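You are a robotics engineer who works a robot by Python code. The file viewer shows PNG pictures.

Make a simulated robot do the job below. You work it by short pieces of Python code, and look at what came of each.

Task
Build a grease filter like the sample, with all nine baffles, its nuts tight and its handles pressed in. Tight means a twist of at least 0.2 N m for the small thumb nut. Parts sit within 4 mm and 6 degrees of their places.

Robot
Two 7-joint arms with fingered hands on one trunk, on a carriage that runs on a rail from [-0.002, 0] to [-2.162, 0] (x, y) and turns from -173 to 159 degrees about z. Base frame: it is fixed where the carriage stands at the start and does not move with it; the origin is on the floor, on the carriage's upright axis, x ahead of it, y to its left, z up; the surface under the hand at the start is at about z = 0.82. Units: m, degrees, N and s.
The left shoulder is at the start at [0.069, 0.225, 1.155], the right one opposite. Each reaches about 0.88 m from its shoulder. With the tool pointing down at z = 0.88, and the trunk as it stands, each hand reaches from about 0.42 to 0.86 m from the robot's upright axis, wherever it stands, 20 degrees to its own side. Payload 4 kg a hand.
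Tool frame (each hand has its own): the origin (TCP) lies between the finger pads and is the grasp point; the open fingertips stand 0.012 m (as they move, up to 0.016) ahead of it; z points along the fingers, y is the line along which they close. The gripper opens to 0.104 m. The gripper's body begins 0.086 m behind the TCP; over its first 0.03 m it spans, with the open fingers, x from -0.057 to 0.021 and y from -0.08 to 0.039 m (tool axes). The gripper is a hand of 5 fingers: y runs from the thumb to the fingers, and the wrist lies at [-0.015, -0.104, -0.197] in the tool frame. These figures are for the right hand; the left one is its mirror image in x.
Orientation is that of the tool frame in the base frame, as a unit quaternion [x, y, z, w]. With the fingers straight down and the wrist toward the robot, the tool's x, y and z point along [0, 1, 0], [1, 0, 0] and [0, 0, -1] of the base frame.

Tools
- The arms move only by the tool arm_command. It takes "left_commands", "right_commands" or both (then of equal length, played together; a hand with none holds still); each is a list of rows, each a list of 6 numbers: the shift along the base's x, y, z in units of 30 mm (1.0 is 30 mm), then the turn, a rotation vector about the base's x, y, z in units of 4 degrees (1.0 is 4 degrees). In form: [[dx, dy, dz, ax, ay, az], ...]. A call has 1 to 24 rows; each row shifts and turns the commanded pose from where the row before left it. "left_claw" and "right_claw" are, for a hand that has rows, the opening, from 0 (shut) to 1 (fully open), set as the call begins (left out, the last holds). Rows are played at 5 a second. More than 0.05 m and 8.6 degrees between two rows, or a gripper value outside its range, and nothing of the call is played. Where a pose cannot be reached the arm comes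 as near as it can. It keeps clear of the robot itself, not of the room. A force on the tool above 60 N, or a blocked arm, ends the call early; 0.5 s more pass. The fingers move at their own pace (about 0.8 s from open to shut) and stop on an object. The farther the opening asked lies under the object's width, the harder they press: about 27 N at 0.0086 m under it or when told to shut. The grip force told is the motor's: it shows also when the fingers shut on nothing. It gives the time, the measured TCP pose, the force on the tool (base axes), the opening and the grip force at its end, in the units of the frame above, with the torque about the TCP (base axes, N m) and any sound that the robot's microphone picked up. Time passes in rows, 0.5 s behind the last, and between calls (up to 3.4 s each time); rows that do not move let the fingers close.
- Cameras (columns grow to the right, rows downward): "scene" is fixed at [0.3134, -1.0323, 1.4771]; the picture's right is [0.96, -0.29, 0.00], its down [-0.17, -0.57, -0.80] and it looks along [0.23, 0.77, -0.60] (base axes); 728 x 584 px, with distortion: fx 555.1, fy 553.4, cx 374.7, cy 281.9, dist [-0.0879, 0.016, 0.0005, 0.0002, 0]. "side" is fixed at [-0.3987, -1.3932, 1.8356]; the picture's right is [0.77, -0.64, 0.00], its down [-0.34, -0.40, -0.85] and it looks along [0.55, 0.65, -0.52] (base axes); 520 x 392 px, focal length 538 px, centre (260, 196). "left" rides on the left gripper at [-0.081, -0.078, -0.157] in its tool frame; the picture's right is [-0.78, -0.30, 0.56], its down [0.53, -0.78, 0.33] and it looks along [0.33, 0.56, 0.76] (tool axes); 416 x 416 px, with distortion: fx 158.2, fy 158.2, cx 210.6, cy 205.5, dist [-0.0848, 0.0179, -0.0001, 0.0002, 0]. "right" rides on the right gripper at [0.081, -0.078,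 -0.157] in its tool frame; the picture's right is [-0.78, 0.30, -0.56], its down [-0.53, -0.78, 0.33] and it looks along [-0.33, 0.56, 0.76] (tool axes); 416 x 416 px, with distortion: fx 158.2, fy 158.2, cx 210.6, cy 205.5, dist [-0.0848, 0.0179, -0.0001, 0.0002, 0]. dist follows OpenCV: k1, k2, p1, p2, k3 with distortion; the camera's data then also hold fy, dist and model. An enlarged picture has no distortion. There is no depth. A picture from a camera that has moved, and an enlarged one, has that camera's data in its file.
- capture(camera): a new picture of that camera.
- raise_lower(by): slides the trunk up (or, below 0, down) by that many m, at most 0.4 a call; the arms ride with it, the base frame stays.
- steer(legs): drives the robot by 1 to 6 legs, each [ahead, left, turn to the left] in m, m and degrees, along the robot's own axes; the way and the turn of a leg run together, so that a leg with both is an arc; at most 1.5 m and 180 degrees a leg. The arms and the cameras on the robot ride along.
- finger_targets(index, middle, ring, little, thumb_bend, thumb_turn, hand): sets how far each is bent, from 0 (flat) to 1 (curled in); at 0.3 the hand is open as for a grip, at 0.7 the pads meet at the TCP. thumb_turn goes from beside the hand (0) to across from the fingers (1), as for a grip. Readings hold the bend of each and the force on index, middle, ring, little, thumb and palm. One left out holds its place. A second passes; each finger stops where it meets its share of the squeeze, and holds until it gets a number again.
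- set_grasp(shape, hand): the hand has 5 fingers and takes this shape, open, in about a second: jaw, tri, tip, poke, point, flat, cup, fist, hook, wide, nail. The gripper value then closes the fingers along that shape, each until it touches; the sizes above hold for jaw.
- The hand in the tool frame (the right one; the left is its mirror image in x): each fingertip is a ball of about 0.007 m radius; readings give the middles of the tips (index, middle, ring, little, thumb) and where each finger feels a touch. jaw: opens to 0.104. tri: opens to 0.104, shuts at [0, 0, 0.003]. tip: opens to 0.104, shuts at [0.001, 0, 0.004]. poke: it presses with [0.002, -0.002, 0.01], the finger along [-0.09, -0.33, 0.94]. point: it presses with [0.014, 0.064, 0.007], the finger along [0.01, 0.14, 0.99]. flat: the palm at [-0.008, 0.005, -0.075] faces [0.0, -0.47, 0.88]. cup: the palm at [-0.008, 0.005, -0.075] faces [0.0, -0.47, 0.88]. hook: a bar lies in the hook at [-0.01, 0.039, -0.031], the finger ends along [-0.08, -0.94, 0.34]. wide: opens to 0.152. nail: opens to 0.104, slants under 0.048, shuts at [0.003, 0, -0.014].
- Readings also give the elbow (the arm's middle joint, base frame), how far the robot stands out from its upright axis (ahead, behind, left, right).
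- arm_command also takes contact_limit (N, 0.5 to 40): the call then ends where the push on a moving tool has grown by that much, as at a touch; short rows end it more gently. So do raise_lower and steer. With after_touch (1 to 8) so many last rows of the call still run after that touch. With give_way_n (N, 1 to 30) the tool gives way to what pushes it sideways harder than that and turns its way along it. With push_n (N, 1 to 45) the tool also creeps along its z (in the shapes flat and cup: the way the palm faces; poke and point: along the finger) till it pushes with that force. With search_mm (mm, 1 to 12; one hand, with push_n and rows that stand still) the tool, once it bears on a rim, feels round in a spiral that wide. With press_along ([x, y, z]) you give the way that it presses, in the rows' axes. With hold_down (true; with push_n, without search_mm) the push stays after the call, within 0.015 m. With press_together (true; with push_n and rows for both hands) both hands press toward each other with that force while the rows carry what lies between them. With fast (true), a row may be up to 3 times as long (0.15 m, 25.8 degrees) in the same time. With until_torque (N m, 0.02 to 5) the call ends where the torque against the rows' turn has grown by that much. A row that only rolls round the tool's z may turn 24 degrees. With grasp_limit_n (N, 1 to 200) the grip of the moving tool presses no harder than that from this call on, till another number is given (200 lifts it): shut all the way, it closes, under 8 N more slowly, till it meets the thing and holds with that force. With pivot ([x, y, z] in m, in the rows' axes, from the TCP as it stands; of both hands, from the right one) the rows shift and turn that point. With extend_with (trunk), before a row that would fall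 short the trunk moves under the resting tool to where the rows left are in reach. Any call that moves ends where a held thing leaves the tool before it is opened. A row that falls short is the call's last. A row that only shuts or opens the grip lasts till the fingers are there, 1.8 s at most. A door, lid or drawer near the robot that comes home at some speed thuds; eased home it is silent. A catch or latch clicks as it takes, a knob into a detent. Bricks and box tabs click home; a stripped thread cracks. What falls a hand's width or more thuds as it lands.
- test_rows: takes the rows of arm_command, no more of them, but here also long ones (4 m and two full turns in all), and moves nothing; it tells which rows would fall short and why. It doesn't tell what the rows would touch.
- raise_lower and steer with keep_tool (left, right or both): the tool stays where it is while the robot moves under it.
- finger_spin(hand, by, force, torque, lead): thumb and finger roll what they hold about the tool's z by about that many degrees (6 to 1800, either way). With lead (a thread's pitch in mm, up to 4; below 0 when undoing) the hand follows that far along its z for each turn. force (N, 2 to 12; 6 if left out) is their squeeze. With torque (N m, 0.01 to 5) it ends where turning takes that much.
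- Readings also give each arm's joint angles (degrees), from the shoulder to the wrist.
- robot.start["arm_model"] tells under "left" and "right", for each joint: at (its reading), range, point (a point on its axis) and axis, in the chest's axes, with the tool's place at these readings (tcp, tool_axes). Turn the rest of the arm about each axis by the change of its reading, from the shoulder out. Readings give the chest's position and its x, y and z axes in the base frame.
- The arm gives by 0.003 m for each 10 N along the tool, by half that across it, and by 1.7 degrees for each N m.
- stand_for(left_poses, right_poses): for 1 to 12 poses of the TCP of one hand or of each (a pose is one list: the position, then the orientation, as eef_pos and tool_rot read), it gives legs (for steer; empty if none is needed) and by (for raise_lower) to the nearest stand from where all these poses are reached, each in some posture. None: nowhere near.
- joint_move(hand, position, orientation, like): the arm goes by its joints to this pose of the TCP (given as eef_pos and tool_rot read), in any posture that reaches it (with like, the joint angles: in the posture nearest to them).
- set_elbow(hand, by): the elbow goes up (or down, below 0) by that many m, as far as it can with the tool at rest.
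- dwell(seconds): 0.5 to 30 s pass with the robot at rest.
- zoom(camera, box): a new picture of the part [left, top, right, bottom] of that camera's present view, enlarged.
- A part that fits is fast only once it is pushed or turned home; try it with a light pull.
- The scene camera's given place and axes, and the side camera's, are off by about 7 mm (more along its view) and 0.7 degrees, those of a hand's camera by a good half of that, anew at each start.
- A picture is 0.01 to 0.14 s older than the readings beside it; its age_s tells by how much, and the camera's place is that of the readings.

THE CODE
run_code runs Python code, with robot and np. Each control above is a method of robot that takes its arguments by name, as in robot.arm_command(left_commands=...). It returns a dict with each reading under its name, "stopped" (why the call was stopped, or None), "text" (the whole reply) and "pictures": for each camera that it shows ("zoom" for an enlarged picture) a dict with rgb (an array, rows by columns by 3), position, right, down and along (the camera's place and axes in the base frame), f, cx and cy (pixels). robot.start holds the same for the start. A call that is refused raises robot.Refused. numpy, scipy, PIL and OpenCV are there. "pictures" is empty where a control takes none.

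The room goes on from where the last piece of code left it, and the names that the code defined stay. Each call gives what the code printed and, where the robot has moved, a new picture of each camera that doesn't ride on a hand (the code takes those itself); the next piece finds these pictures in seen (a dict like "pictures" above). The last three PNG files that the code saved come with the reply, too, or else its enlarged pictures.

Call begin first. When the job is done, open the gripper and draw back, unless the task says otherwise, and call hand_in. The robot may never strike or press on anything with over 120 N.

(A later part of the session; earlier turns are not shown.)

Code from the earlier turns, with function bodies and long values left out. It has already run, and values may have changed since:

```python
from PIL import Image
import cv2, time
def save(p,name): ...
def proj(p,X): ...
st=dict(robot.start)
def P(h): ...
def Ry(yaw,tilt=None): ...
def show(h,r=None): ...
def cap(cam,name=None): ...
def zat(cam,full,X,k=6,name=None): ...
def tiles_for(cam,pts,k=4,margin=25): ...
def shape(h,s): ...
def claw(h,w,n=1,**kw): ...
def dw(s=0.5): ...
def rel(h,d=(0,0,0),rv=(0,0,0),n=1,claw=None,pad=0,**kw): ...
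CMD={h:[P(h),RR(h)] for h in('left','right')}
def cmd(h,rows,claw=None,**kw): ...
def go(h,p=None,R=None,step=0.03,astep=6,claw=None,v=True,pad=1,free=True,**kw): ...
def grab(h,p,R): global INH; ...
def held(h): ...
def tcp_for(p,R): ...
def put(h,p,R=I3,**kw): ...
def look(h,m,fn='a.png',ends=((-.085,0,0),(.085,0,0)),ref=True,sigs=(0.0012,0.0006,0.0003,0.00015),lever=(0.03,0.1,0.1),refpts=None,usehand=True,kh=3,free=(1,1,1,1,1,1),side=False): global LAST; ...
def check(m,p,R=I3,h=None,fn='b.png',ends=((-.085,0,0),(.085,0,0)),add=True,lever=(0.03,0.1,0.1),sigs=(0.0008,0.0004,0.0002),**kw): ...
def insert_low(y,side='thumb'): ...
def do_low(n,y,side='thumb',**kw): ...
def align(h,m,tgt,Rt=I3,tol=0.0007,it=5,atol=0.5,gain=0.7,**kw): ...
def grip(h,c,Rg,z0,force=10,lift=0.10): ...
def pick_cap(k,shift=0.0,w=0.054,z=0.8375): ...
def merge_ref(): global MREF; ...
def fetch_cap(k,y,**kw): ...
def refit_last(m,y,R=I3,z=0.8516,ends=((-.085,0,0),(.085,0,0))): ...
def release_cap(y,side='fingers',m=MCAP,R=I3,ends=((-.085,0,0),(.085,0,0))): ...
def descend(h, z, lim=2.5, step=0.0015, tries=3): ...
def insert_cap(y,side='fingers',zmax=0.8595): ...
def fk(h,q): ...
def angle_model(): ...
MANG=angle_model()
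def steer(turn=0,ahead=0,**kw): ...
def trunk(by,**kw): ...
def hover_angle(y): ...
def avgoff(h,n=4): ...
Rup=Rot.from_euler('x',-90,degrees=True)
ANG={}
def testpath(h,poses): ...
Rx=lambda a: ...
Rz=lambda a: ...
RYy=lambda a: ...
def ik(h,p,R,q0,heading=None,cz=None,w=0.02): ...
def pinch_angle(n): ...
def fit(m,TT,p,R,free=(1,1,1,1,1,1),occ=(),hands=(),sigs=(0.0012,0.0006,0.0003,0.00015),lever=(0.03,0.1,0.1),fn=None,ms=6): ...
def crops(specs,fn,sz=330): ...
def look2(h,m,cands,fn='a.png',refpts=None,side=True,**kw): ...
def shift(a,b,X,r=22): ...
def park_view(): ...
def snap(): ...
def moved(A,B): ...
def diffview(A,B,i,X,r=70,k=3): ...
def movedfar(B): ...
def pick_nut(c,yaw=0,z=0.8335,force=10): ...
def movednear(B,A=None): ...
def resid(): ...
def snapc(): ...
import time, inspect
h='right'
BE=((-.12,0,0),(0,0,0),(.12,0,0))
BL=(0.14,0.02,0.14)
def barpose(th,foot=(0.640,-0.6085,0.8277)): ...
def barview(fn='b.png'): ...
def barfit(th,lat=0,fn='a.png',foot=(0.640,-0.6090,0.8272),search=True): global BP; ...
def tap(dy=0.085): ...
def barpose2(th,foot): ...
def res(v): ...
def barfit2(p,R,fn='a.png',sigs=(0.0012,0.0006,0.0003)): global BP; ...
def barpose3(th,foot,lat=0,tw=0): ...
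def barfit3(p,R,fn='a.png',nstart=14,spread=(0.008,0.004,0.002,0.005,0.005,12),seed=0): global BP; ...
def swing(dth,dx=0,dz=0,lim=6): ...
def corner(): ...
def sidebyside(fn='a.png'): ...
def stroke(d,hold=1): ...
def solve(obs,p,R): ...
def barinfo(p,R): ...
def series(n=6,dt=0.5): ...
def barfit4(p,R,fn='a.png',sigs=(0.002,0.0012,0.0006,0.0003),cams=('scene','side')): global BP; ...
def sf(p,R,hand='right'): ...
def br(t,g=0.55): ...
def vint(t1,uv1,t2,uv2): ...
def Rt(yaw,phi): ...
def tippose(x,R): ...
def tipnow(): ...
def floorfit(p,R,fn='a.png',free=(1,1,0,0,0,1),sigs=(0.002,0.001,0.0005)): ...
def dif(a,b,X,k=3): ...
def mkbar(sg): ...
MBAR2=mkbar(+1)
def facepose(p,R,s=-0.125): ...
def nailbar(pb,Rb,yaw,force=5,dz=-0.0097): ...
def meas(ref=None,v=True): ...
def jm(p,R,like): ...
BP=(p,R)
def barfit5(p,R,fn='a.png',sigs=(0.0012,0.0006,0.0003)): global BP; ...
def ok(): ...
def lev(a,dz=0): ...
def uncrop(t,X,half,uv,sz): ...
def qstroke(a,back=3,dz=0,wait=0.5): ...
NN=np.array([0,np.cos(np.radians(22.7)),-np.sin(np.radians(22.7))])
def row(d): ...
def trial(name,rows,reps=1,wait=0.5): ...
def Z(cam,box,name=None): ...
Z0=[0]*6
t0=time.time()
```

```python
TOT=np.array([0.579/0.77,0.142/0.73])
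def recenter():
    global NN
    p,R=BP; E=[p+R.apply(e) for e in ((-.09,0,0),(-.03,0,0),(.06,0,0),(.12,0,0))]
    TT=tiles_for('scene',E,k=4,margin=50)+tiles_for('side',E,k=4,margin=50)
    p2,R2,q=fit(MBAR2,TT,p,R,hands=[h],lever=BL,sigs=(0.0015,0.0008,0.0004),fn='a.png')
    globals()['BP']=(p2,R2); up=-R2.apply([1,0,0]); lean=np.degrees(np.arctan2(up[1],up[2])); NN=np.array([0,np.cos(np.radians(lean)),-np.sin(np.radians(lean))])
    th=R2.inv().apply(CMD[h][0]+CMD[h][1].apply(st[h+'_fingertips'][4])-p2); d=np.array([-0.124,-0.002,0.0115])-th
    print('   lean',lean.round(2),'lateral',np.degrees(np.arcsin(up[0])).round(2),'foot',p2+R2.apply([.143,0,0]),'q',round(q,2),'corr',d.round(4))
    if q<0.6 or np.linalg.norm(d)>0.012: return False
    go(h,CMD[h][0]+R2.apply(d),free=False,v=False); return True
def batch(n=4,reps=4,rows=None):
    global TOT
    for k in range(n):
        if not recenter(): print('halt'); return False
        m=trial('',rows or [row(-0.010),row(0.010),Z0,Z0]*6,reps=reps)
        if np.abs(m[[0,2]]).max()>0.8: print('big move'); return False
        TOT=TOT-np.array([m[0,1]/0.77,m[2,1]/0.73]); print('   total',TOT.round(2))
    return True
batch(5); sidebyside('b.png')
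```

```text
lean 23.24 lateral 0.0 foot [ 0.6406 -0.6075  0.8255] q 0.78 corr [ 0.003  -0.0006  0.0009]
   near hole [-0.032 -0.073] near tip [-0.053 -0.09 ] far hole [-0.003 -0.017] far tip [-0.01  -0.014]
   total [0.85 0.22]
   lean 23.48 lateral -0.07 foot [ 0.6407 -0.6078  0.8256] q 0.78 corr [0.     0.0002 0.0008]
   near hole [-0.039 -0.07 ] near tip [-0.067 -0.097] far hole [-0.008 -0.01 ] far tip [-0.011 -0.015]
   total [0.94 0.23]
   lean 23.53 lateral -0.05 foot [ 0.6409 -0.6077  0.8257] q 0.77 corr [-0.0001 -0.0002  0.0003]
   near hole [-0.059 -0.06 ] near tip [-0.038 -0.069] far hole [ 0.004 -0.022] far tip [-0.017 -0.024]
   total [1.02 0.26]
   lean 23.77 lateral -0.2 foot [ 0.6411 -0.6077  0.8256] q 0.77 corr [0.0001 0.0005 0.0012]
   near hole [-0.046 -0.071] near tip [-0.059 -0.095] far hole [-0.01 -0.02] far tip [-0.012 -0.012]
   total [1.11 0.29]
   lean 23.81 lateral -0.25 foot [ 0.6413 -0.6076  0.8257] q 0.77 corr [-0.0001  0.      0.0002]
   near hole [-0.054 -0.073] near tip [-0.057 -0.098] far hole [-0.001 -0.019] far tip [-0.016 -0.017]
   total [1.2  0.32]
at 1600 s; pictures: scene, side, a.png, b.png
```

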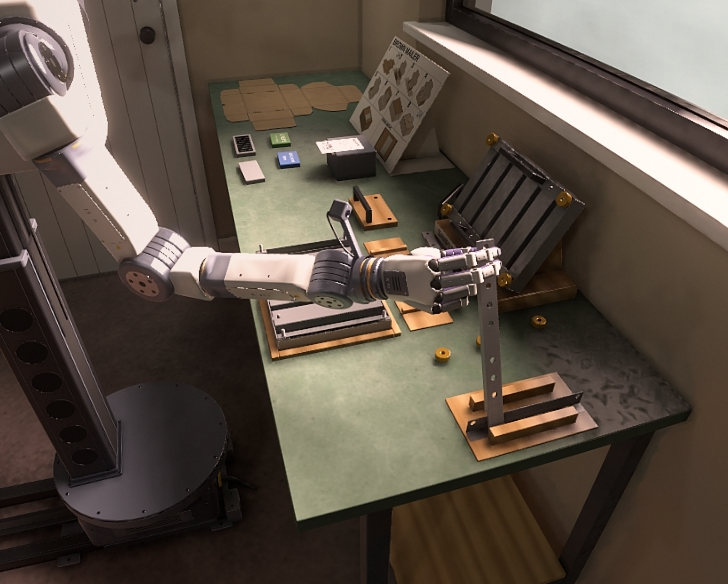

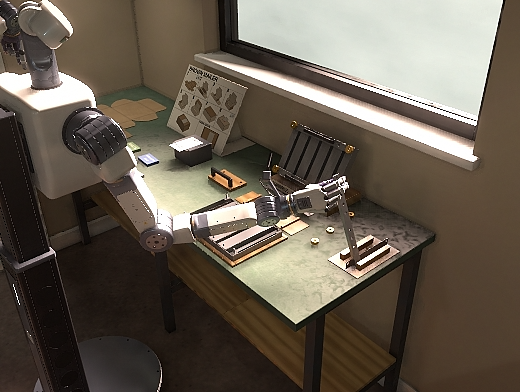

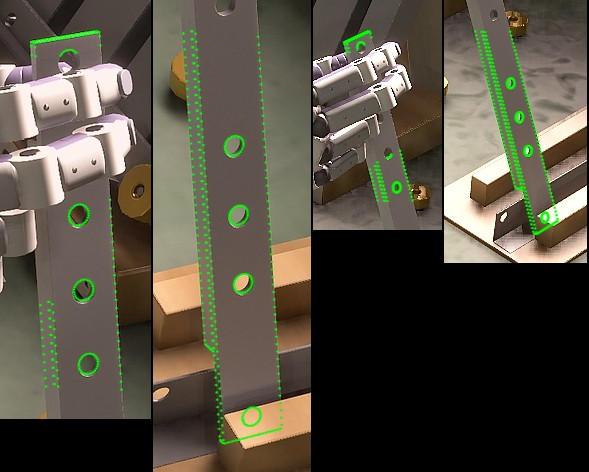

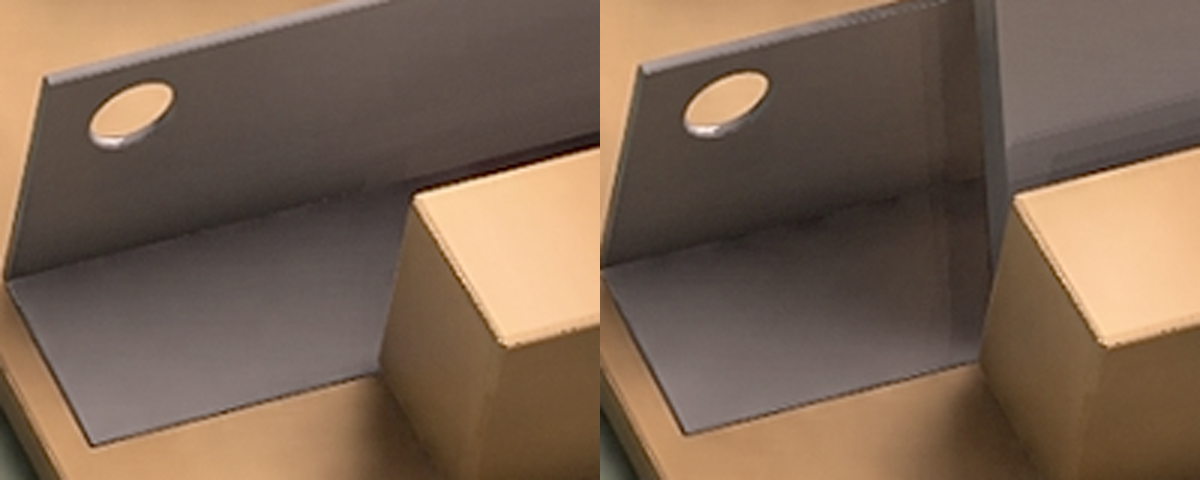

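```python
batch(5); sidebyside('b.png')
```

```text
lean 23.87 lateral -0.05 foot [ 0.6414 -0.6075  0.8256] q 0.78 corr [ 0.     -0.0011  0.0003]
   near hole [-0.034 -0.073] near tip [-0.07  -0.107] far hole [-0.01  -0.014] far tip [-0.02  -0.021]
   total [1.3  0.33]
   lean 24.15 lateral -0.03 foot [ 0.6416 -0.6077  0.8256] q 0.78 corr [ 0.0002 -0.0003  0.0012]
   near hole [-0.049 -0.063] near tip [-0.056 -0.092] far hole [ 0.009 -0.02 ] far tip [-0.01  -0.016]
   total [1.38 0.36]
   lean 24.15 lateral -0.13 foot [ 0.6419 -0.6074  0.8256] q 0.78 corr [-0.0001  0.0001  0.0002]
   near hole [-0.06  -0.206] near tip [-0.089 -0.146] far hole [-0.014 -0.035] far tip [-0.016 -0.014]
   total [1.65 0.41]
   lean 24.42 lateral 0.08 foot [ 0.6421 -0.6075  0.8256] q 0.78 corr [ 0.     -0.0012  0.0012]
   near hole [-0.083 -0.251] near tip [-0.125 -0.205] far hole [ 0.02  -0.016] far tip [-0.015 -0.002]
   total [1.97 0.43]
   lean 24.83 lateral -0.12 foot [ 0.6422 -0.6075  0.8257] q 0.78 corr [0.     0.0009 0.0019]
   near hole [-0.123 -0.31 ] near tip [-0.154 -0.284] far hole [ 0.01  -0.021] far tip [-0.009 -0.009]
   total [2.38 0.46]
at 1704 s; pictures: scene, side, a.png, b.png
```

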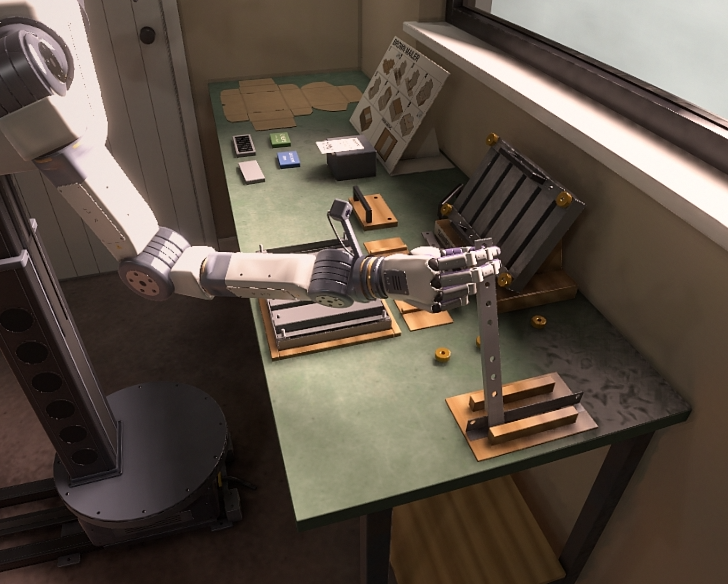

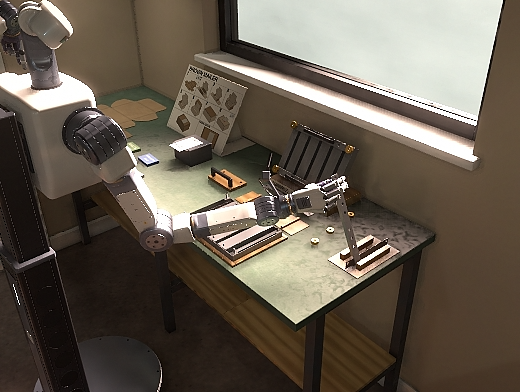

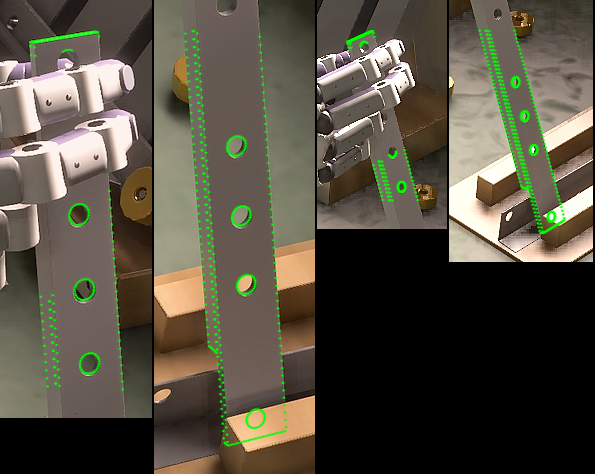

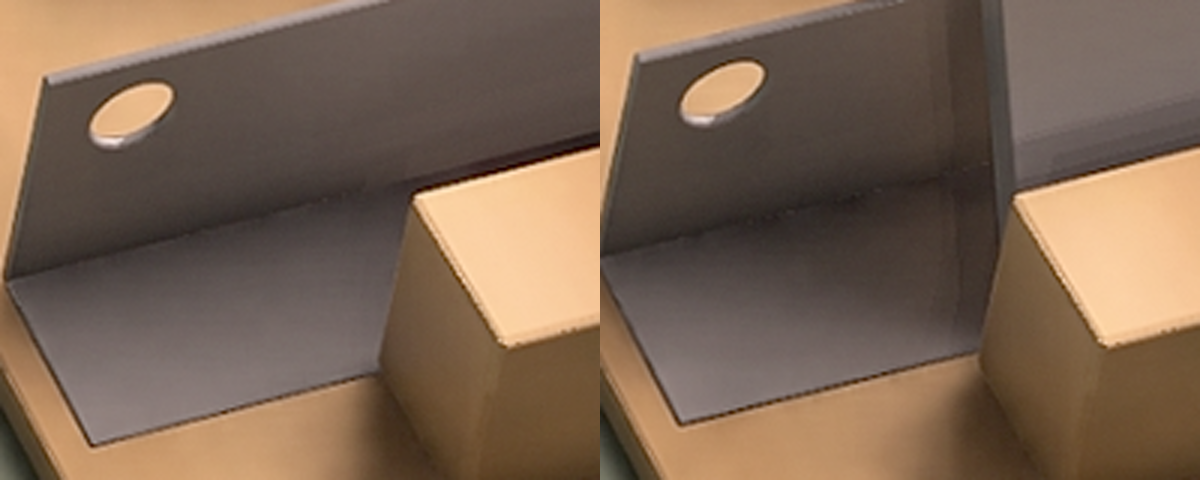

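```python
def bothends(fn='b.png'):
    B=snap(); ims=[]
    for t,X in ((B[0],[0.618,-0.604,0.834]),(B[1],[0.775,-0.604,0.836])):
        u,v=proj(t,np.array(X))[0].astype(int); ims.append(cv2.resize((255*(t['rgb'][v-90:v+70,u-100:u+100]/255.)**0.6).astype(np.uint8),None,fx=3,fy=3,interpolation=cv2.INTER_CUBIC))
    Image.fromarray(np.hstack(ims)).save(fn)
batch(6,reps=3); bothends()
```

```text
lean 25.35 lateral 0.05 foot [ 0.6422 -0.6078  0.8257] q 0.78 corr [ 0.0002 -0.0009  0.0021]
   near hole [-0.645 -0.759] near tip [-0.128 -0.205] far hole [9. 9.] far tip [0.626 0.291]
big move
at 1720 s; pictures: scene, side, a.png, b.png
```

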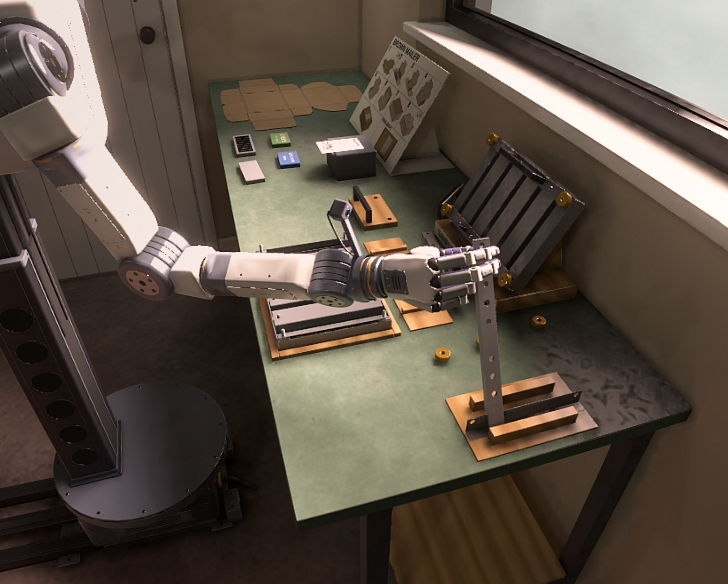

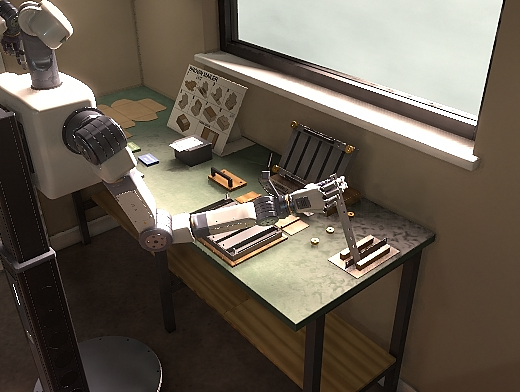

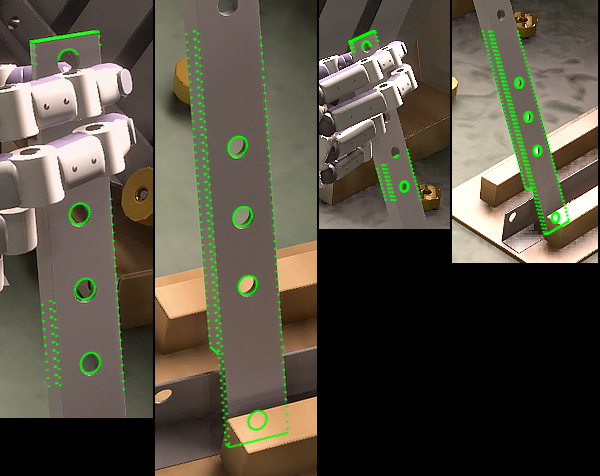

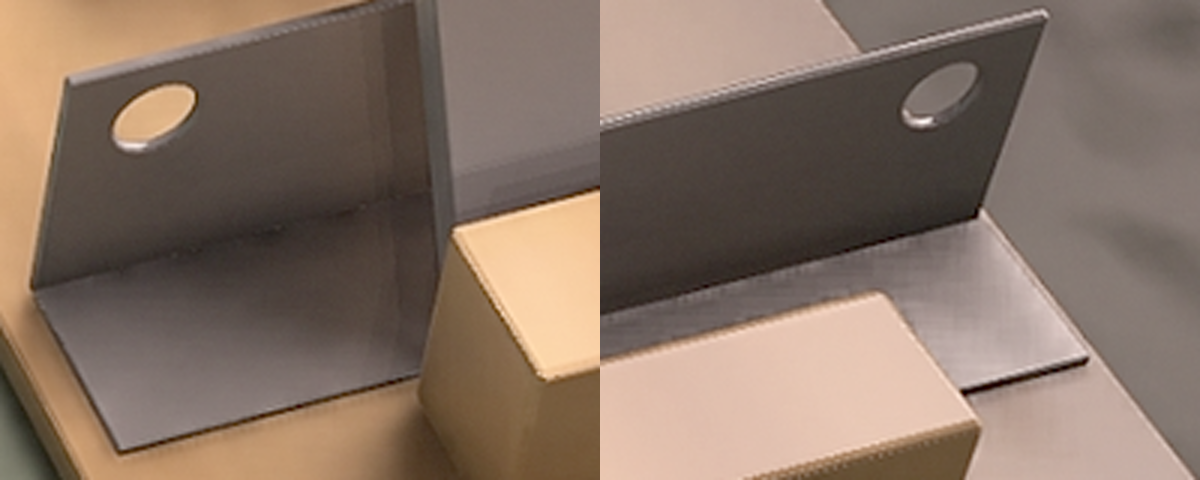

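```python
p,R=barfit5(*BP); print(st['right_finger forces'])
th=R.inv().apply(CMD[h][0]+CMD[h][1].apply(st[h+'_fingertips'][4])-p); print(th)
go(h,CMD[h][0]-NN*0.004,free=False,v=False)
claw(h,0.0,5,grasp_limit_n=15); show(h); print(st[h+'_fingertips'])
p,R=barfit3(*barpose3(21.5,(0.642,-0.6075,0.8257)),nstart=4,spread=(0.002,0.001,0.001,0.004,0.008,4)); barinfo(p,R); grab(h,p,R)
bothends()
```

```text
q 0.78 bar lean 26.95 lateral 0.09 twist -0.1 foot [ 0.6416 -0.6087  0.8269] mid [ 0.6419 -0.5439  0.9544]
tips in bar frame [array([-0.1304, -0.0001, -0.037 ]), array([-0.1134, -0.0003, -0.036 ]), array([-0.0946,  0.0548, -0.0011]), array([-0.0825,  0.0598,  0.0018]), array([-0.124 , -0.0027,  0.006 ])]
[0.0, 0.0, 0.0, 0.1, 0.2, 0.1]
[-0.1236 -0.0026  0.0053]
right t 1723.2 p [ 0.6398 -0.5056  1.0731] ypr [ 144.1  -82.  -148.2] F [0.3, 1.0, 2.1] T [-0.05, 0.0, 0.02] w 0.0006 gf 15.1 ff [5.0, 9.0, 0.0, 0.0, 13.0, 0.0] stop None
[[0.0074, 0.0025, 0.0027], [-0.0105, 0.0025, 0.004], [-0.0253, -0.0055, -0.0627], [-0.0366, -0.0057, -0.0677], [-0.0011, -0.0105, 0.0029]]
bar lean 23.63 lateral -0.06 twist -0.1 foot [ 0.642  -0.6079  0.8263] mid [ 0.6419 -0.5506  0.9573] 0.72
bar lean 23.63 lateral -0.06 twist -0.1 foot [ 0.642  -0.6079  0.8263] mid [ 0.6419 -0.5506  0.9573]
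tips in bar frame [array([-0.1316,  0.0001, -0.0081]), array([-0.1139, -0.0026, -0.0079]), array([-0.0942,  0.0614,  0.0078]), array([-0.0825,  0.0654,  0.0087]), array([-0.1235, -0.0022,  0.0049])]
at 1723 s; pictures: scene, side, a.png, b.png
```

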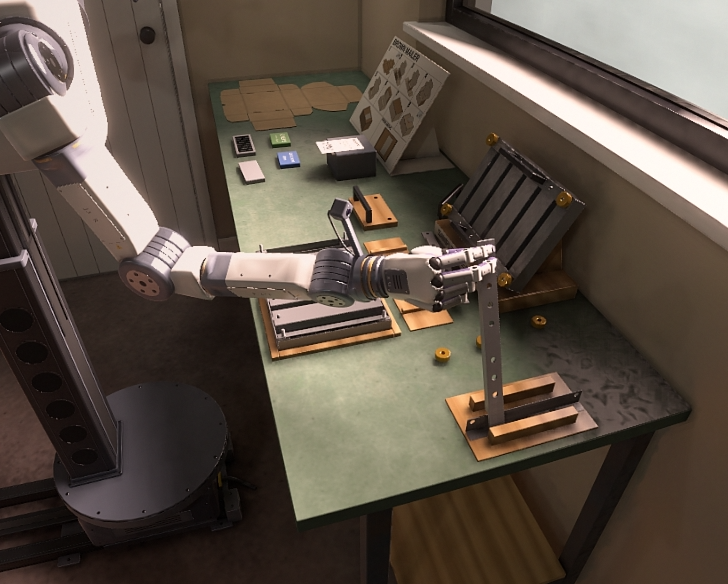

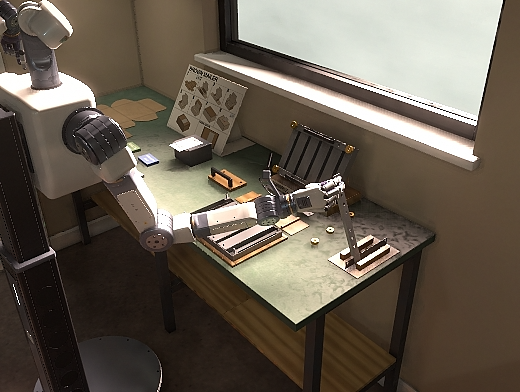

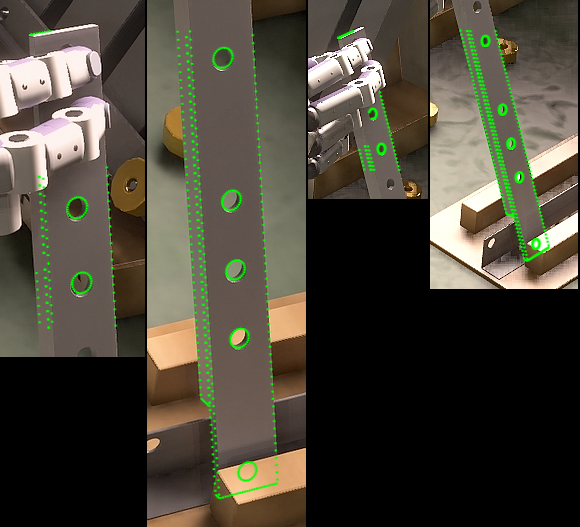

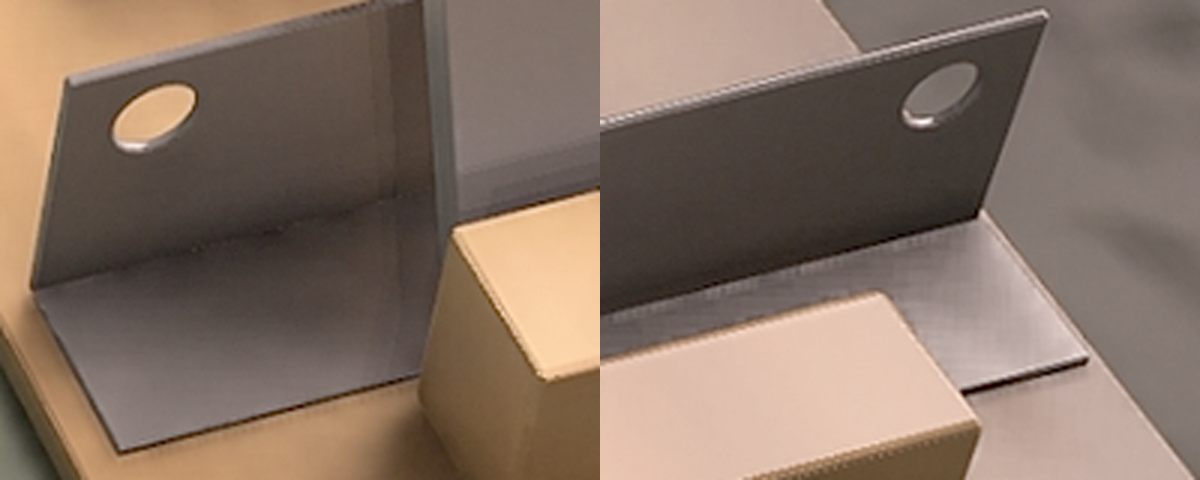

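```python
put(h,*barpose3(12,(0.642,-0.6045,0.830)),step=0.006,astep=2,free=False,v=False)
if ok(): put(h,*barpose3(10,(0.642,-0.6015,0.872)),step=0.005,astep=2,free=False)
if ok(): put(h,*barpose3(0,(0.56,-0.52,0.872)),step=0.012,astep=2,v=False)
if ok(): put(h,*barpose3(-5,(0.50,-0.475,0.835)),step=0.012,astep=2); dw(); print(st['right_elbow'],st['right_joint angles'])
p,R=barfit3(*held(h),nstart=4,spread=(0.008,0.004,0.002,0.002,0.002,5)); grab(h,p,R)
testpath(h,[tcp_for(*barpose3(th,(0.50,-0.475,0.8235))) for th in(-10,-30,-50,-70,-90)])
bothends()
```

```text
right t 1727.9 p [ 0.6413 -0.5622  1.1336] ypr [ 143.7  -82.4 -135. ] F [-0.2, -0.1, -1.1] T [0.01, -0.02, 0.0] w 0.0005 gf 14.6 ff [6.3, 8.5, 0.0, 0.0, 13.9, 0.0] stop None
right t 1731.7 p [ 0.4983 -0.5049  1.0984] ypr [ 144.1  -82.2 -119.5] F [0.5, 0.1, -1.1] T [-0.02, -0.04, 0.03] w 0.0009 gf 14.8 ff [5.4, 10.0, 0.0, 0.0, 14.2, 0.1] stop None
[0.1065, -0.1849, 0.9363] [2.1, -7.8, 40.0, 124.5, -11.2, -31.8, 99.9]
bar lean -10.57 lateral 1.67 twist 0.0 foot [ 0.493  -0.4493  0.8355] mid [ 0.4972 -0.4755  0.976 ] 0.92
every row is in reach
at 1732 s; pictures: scene, side, a.png, b.png
```

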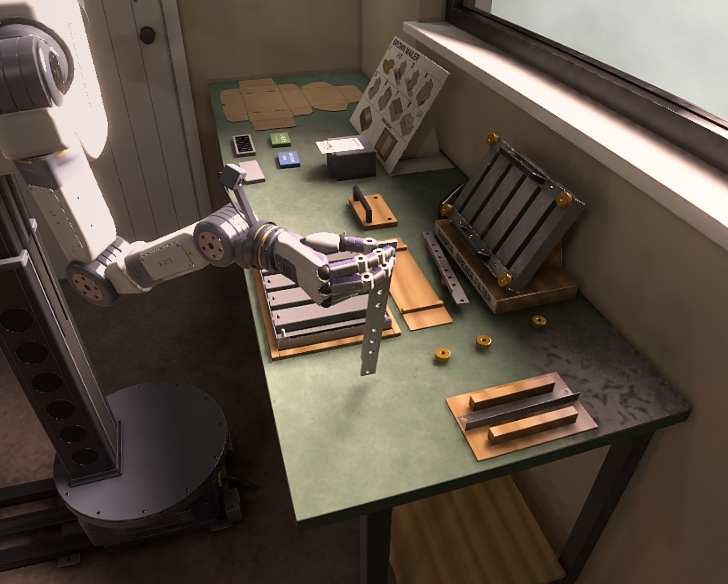

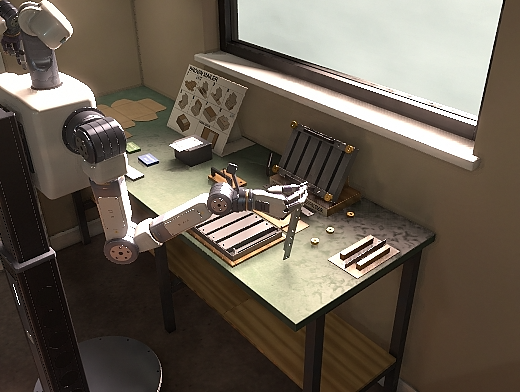

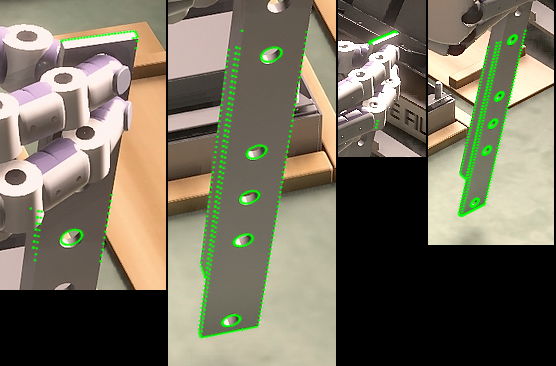

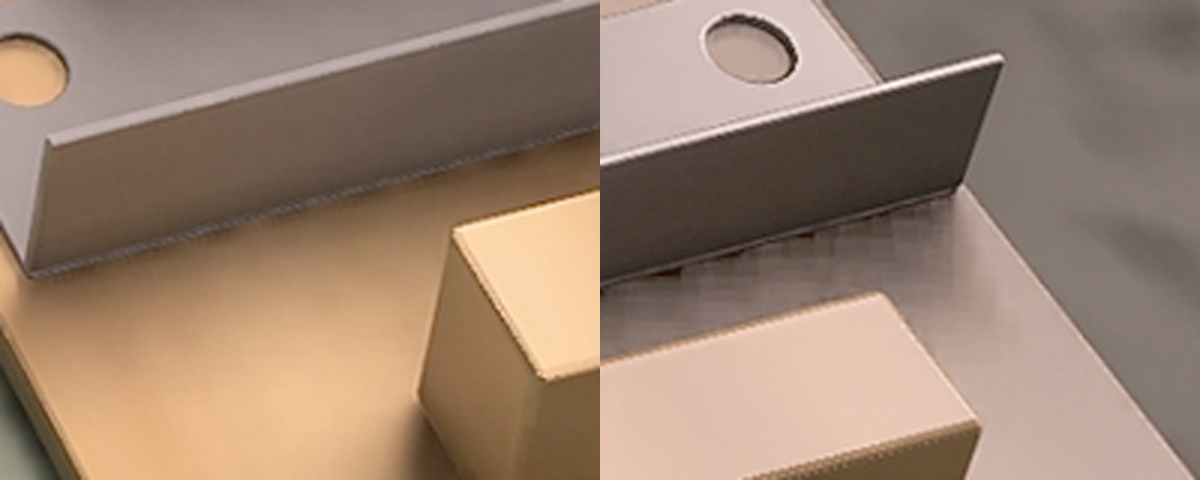

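```python
FT=(0.50,-0.470)
put(h,*barpose3(-15,(FT[0],FT[1],0.8235)),step=0.006,astep=2,free=False,v=False)
for th in (-35,-55,-72):
    if ok(): put(h,*barpose3(th,(FT[0],FT[1],0.8235)),step=0.015,astep=3,free=False,v=False)
dw(); show(h); print(st['right_elbow'],st['right_joint angles'])
p,R=barfit3(*held(h),nstart=4,spread=(0.008,0.003,0.002,0.002,0.002,5)); barinfo(p,R)
```

```text
right t 1740.3 p [ 0.4974 -0.7288  0.9009] ypr [135.4 -81.7 -66.7] F [0.4, 0.5, -0.6] T [-0.05, 0.02, 0.02] w 0.0003 gf 14.8 ff [4.3, 10.3, 0.0, 0.0, 12.8, 0.0] stop None
[0.1221, -0.3919, 0.9837] [4.9, 27.9, 51.9, 71.8, 41.4, -51.1, 115.2]
bar lean -71.98 lateral 1.8 twist 1.3 foot [ 0.4902 -0.472   0.8242] mid [ 0.4947 -0.6079  0.8684] 0.95
bar lean -71.98 lateral 1.8 twist 1.3 foot [ 0.4902 -0.472   0.8242] mid [ 0.4947 -0.6079  0.8684]
tips in bar frame [array([-0.1329, -0.0001, -0.0094]), array([-0.1183, -0.0038, -0.0108]), array([-0.0908,  0.0631,  0.0003]), array([-0.0782,  0.0647,  0.0022]), array([-0.1238, -0.0018,  0.003 ])]
at 1740 s; pictures: scene, side, a.png
```

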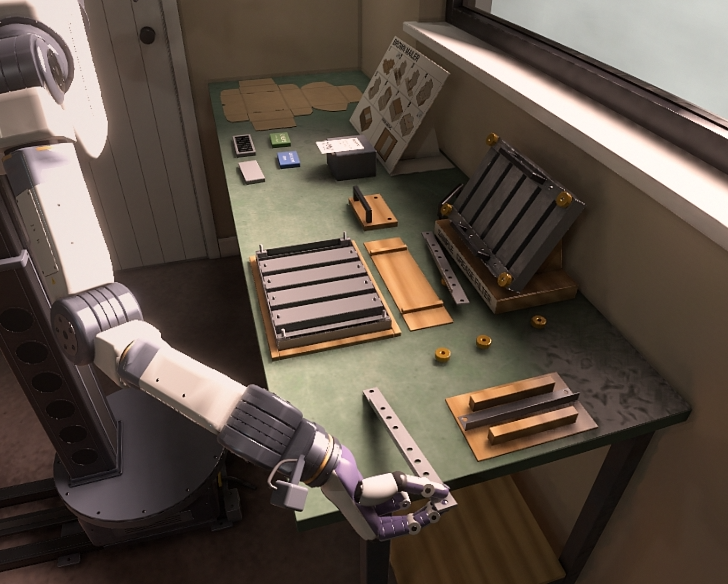

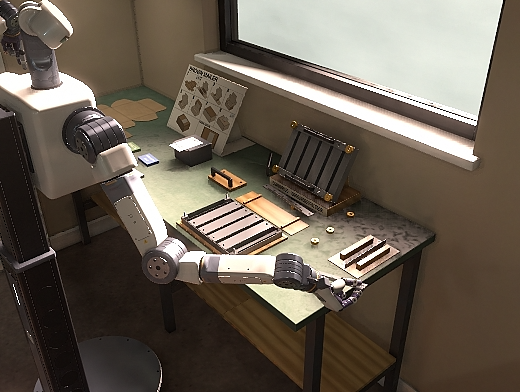

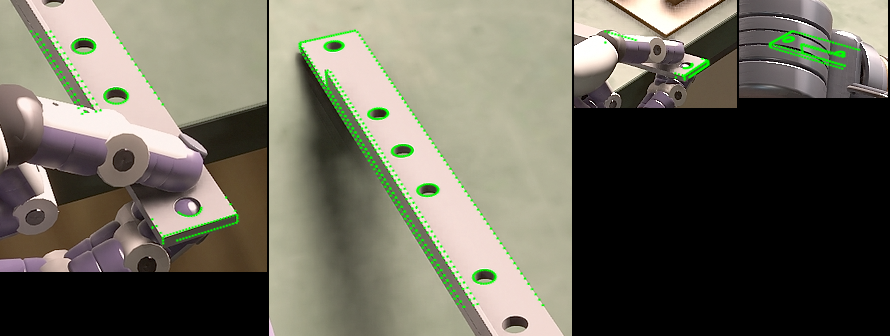

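```python
grab(h,p,R)
put(h,*barpose3(-84,(0.492,-0.470,0.8238),1,0),step=0.008,astep=2,free=False,contact_limit=5); dw()
if ok():
    p,R=barfit3(*held(h),nstart=3,spread=(0.003,0.002,0.001,0.002,0.002,4)); grab(h,p,R)
    put(h,*barpose3(-89.5,(0.492,-0.470,0.8238),1,0),step=0.003,astep=1,free=False,contact_limit=4); dw()
    p,R=barfit3(*held(h),nstart=3,spread=(0.003,0.002,0.001,0.002,0.002,4)); barinfo(p,R)
    crops([('scene',P(h)+[0,0.03,0],0.07),('side',P(h)+[0,0.03,0],0.07)],'b.png',sz=450)
```

```text
right t 1743.1 p [ 0.4962 -0.7374  0.8471] ypr [125.8 -81.4 -64.1] F [0.4, 0.4, -0.9] T [-0.06, -0.03, -0.01] w 0.0002 gf 14.9 ff [3.5, 10.7, 0.0, 0.0, 12.8, 0.0] stop None
bar lean -84.19 lateral 1.81 twist 1.9 foot [ 0.4897 -0.4707  0.825 ] mid [ 0.4942 -0.6129  0.8394] 1.19
right t 1745.9 p [ 0.4946 -0.736   0.822 ] ypr [125.9 -80.5 -58.6] F [0.6, -0.9, -0.5] T [-0.08, 0.03, 0.02] w 0.0002 gf 15.2 ff [3.3, 10.7, 0.0, 0.0, 12.6, 0.1] stop None
bar lean -89.78 lateral 1.12 twist 1.1 foot [ 0.4898 -0.4694  0.8248] mid [ 0.4926 -0.6124  0.8253] 1.28
bar lean -89.78 lateral 1.12 twist 1.1 foot [ 0.4898 -0.4694  0.8248] mid [ 0.4926 -0.6124  0.8253]
tips in bar frame [array([-0.1343,  0.0004, -0.0082]), array([-0.1186, -0.0031, -0.0092]), array([-0.0898,  0.0628,  0.0045]), array([-0.0771,  0.0641,  0.0064]), array([-0.1243, -0.0014,  0.0045])]
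at 1746 s; pictures: scene, side, a.png, b.png
```

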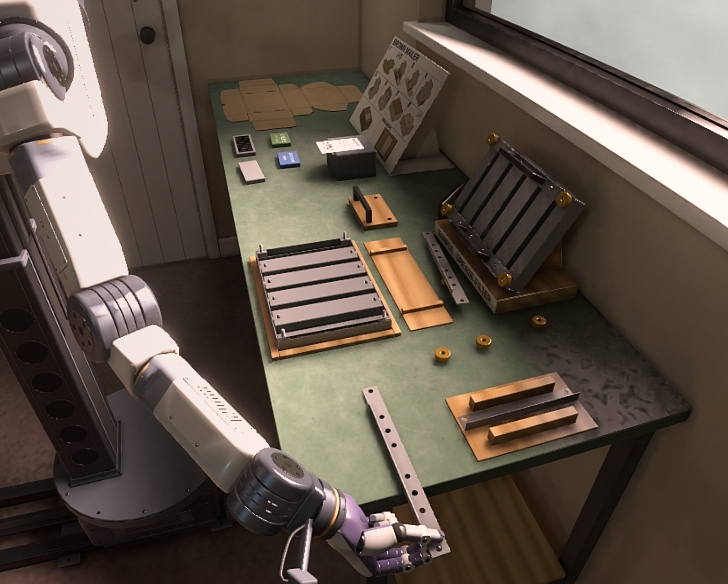

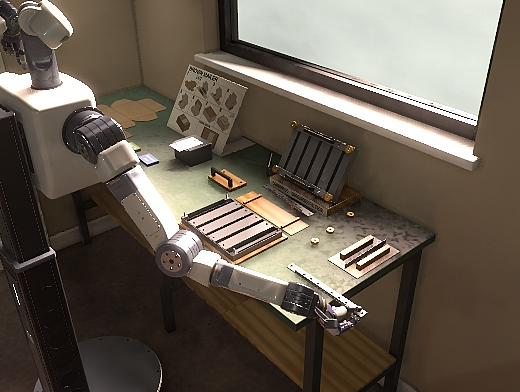

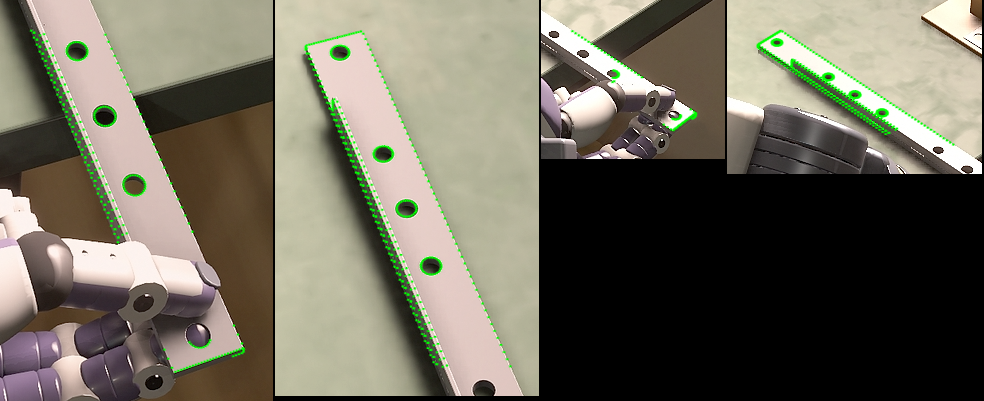

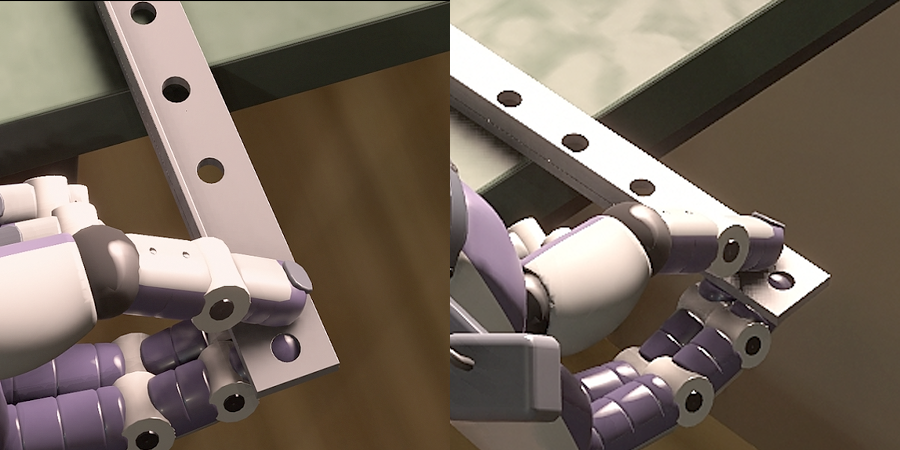

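```python
claw(h,0.03,4); dw(0.5); show(h)
go(h,CMD[h][0]+[-0.045,-0.004,0],step=0.008,v=False)
go(h,CMD[h][0]+[0,0,0.14],step=0.02,v=False)
go(h,[0.50,-0.62,1.02],RYy(-45)*Ry(-20),v=False); go(h,[0.62,-0.50,0.97],Ry(-45)); print(st['right_elbow'],st['right_joint angles'])
pB1,RB1=check(MBAR2,np.array([0.4926,-0.6124,0.823]),Rz(91),ends=BE,add=False,lever=BL,fn='c.png',free=(1,1,0,0,0,1),sigs=(0.003,0.002,0.001,0.0005))
f=cap('scene'); a=zat('scene',f,np.array([0.62,-0.585,0.835]),6,'a.png'); b=zat('scene',f,np.array([0.77,-0.585,0.835]),6,'b.png')
print(ANG); print(Rup.as_matrix().round(2)); print(MANG.boxes)
```

```text
right t 1748.6 p [ 0.4935 -0.7376  0.8211] ypr [126.4 -80.4 -57.9] F [-0.6, 0.3, 0.1] T [0.0, 0.04, -0.02] w 0.0303 gf 0.0 ff [0.0, 0.0, 0.1, 0.1, 0.0, 0.0] stop None
right t 1761.2 p [ 0.6202 -0.5002  0.9697] ypr [-45.   -0.1  -0.2] F [-0.2, 0.8, 0.1] T [-0.02, 0.0, 0.0] w 0.0303 gf 0.0 ff [0.0, 0.0, 0.1, 0.0, 0.0, 0.0] stop None
[0.2282, -0.4604, 1.0808] [31.3, 46.2, -13.1, 84.0, 20.1, -83.6, 49.2]
seated [ 0.4931 -0.6116  0.823 ] [ 0.    0.   91.14] 1.44
{'1': (array([ 0.6943, -0.5299,  0.8464]), Rotation.from_matrix(array([[ 1.    , -0.0065, -0.0047],
                            [ 0.0047,  0.0004,  1.    ],
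                            [-0.0065, -1.    ,  0.0005]]))), '2': (array([ 0.696 , -0.596 ,  0.8455]), Rotation.from_matrix(array([[ 1.    , -0.0011, -0.0032],
                            [ 0.0032,  0.0323,  0.9995],
                            [-0.001 , -0.9995,  0.0323]])))}
[[ 1. -0.  0.]
 [ 0.  0.  1.]
 [-0. -1.  0.]]
[(array([-0.097, -0.007, -0.001]), array([0.097, 0.02 , 0.   ])), (array([-0.097,  0.019, -0.018]), array([0.097, 0.02 , 0.   ]))]
at 1761 s; pictures: scene, side, c.png, a.png, b.png
```

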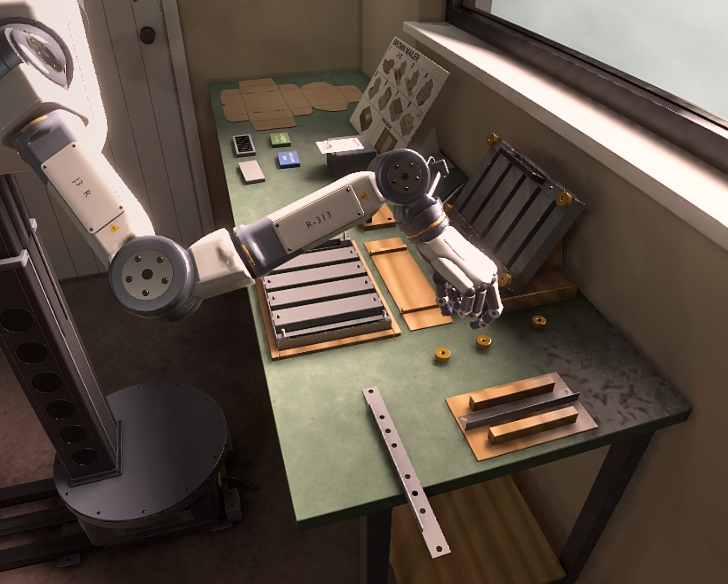

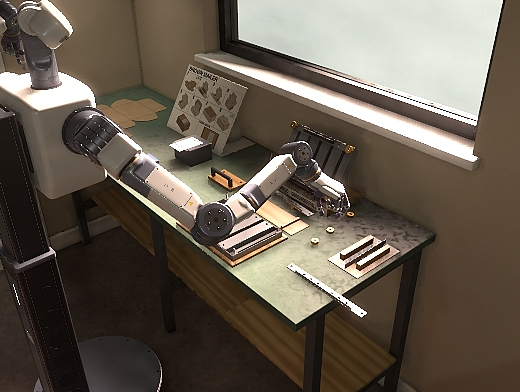

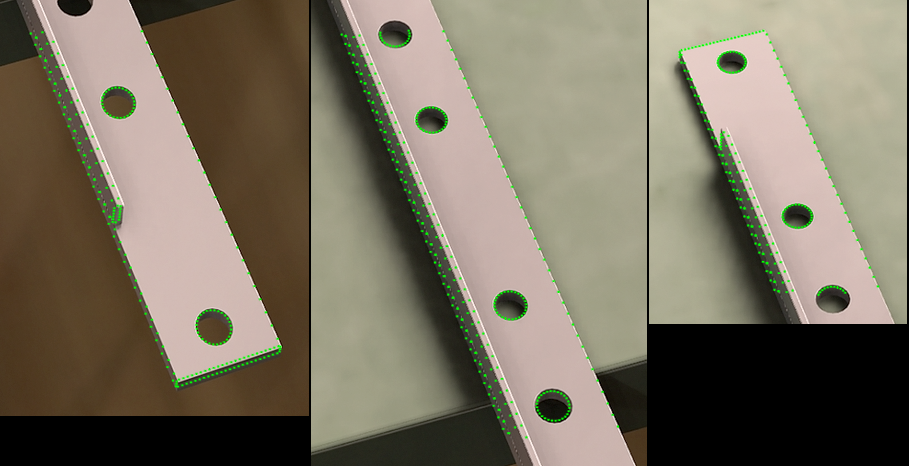

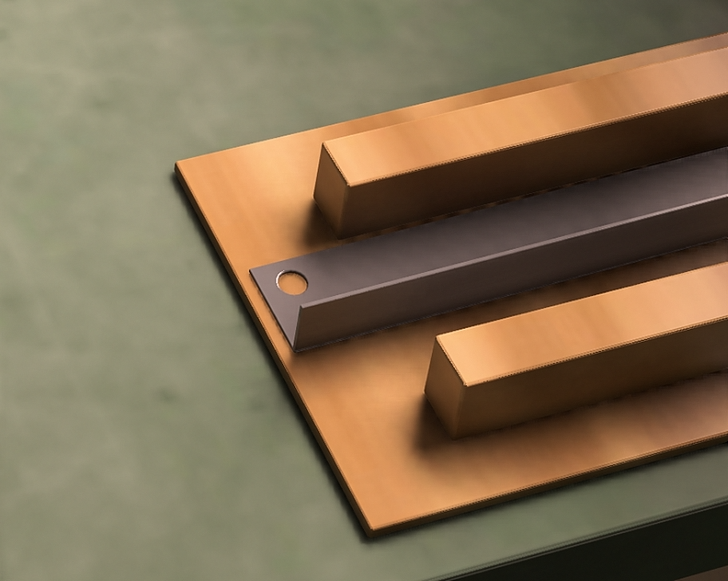

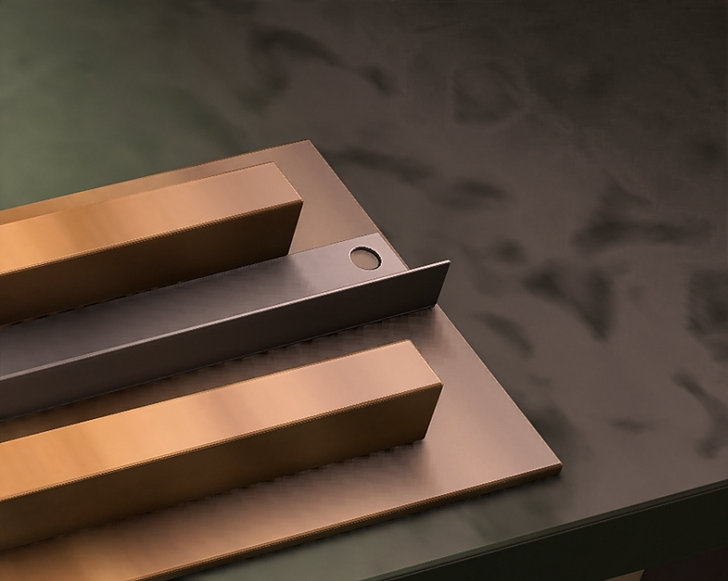

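```python
def ok():
    w=st[h+'_gripper_width']; ff=st['right_finger forces']; good=w>0.014 and ff[4]>2 and ff[2]<1 and not st['stopped']
    if not good: print('GRIP?',w,ff,st['stopped'])
    return good
shape(h,'nail')
testpath(h,[([0.493,-0.61,0.90],Ry(1)),([0.493,-0.61,0.812],Ry(1)),([0.52,-0.50,0.90],Ry(0)),([0.64,-0.21,0.90],Ry(0)),([0.64,-0.21,0.826],Ry(0))])
go(h,[0.493,-0.612,0.88],Ry(1.1),claw=0.036/0.104); dw(); print(st['right_elbow'],st['right_joint angles'])
pB1,RB1=check(MBAR2,pB1,RB1,h=None,ends=BE,add=False,lever=BL,fn='c.png',free=(1,1,0,0,0,1))
def nailflat(pb,yaw,zs,force=5):
    Rg=Ry(yaw); tgt=pb-Rg.apply([0.0026,-0.0004,0]); tgt[2]=zs+0.012
    go(h,tgt,Rg,step=0.012,v=False); o=avgoff(h,2); print(o)
    r=go(h,np.array([tgt[0],tgt[1],zs-0.001])-o,step=0.003,contact_limit=3,free=False,v=False)
    r=cmd(h,[[0]*6]*5,push_n=3); show(h)
    r=cmd(h,[[0]*6]*5,claw=0,push_n=3,grasp_limit_n=force); show(h); print(st[h+'_fingertips'])
nailflat(pB1,1.1,0.82)
grab(h,pB1,RB1)
r=rel(h,[0,0,0.016],n=3,pad=1); show(h)
if ok(): go(h,CMD[h][0]+[0,0.10,0.004],step=0.01); dw(2)
if ok(): p,R=look(h,MBAR2,ends=BE,lever=BL,ref=False,sigs=(0.003,0.002,0.001,0.0005,0.00025)); print(INH[0])
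```

```text
every row is in reach
right t 1764.7 p [ 0.4932 -0.6119  0.8807] ypr [ 1.1 -0.2  0.3] F [0.2, 0.3, 0.1] T [-0.04, -0.01, -0.02] w 0.0357 gf 0.0 ff [0.0, 0.1, 0.1, 0.0, 0.0, 0.1] stop None
[0.0868, -0.5252, 1.1219] [-8.1, 63.4, 8.8, 74.8, 77.9, -48.0, -22.1]
seated [ 0.4933 -0.6119  0.823 ] [ 0.    0.   91.14] 0.87
[[ 0.0003 -0.0002  0.0003]
 [ 0.001   0.0009 -0.0005]]
[ 0.0007  0.0004 -0.0001]
right t 1771.8 p [ 0.4949 -0.6166  0.8133] ypr [ 1.  -0.2  0.2] F [-1.0, -0.9, 1.6] T [0.02, -0.03, -0.04] w 0.0361 gf 0.1 ff [1.2, 0.0, 0.1, 0.0, 0.1, 0.1] stop None
right t 1774.2 p [ 0.494  -0.6159  0.8128] ypr [ 1.  -0.2  0.2] F [-1.3, -0.4, 3.3] T [0.02, -0.01, -0.02] w 0.0191 gf 5.2 ff [6.0, 0.0, 0.0, 0.1, 7.0, 0.0] stop None
[[0.004, 0.014, -0.014], [-0.009, -0.0034, -0.0569], [-0.0247, -0.0068, -0.0635], [-0.0371, -0.0059, -0.0693], [0.0015, -0.0209, -0.0149]]
right t 1775.1 p [ 0.494  -0.6146  0.8279] ypr [ 1.  -0.1  0.1] F [-1.2, -0.1, -0.1] T [0.01, 0.05, 0.02] w 0.0185 gf 4.9 ff [4.1, 0.0, 0.0, 0.1, 4.0, 0.0] stop None
right t 1777.7 p [ 0.4944 -0.5158  0.8329] ypr [ 1.  -0.2  0.2] F [0.0, -0.7, -1.2] T [-0.02, 0.0, 0.0] w 0.0179 gf 4.9 ff [4.9, 0.0, 0.1, 0.0, 4.7, 0.0] stop None
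part [ 0.4907 -0.5051  0.8408] [ 7.28 -1.23 89.9 ] q 0.67 vs guess [-2.7  6.8 -2.2]
[ 0.0108 -0.0032 -0.008 ]
at 1780 s; pictures: scene, side, c.png, a.png
```

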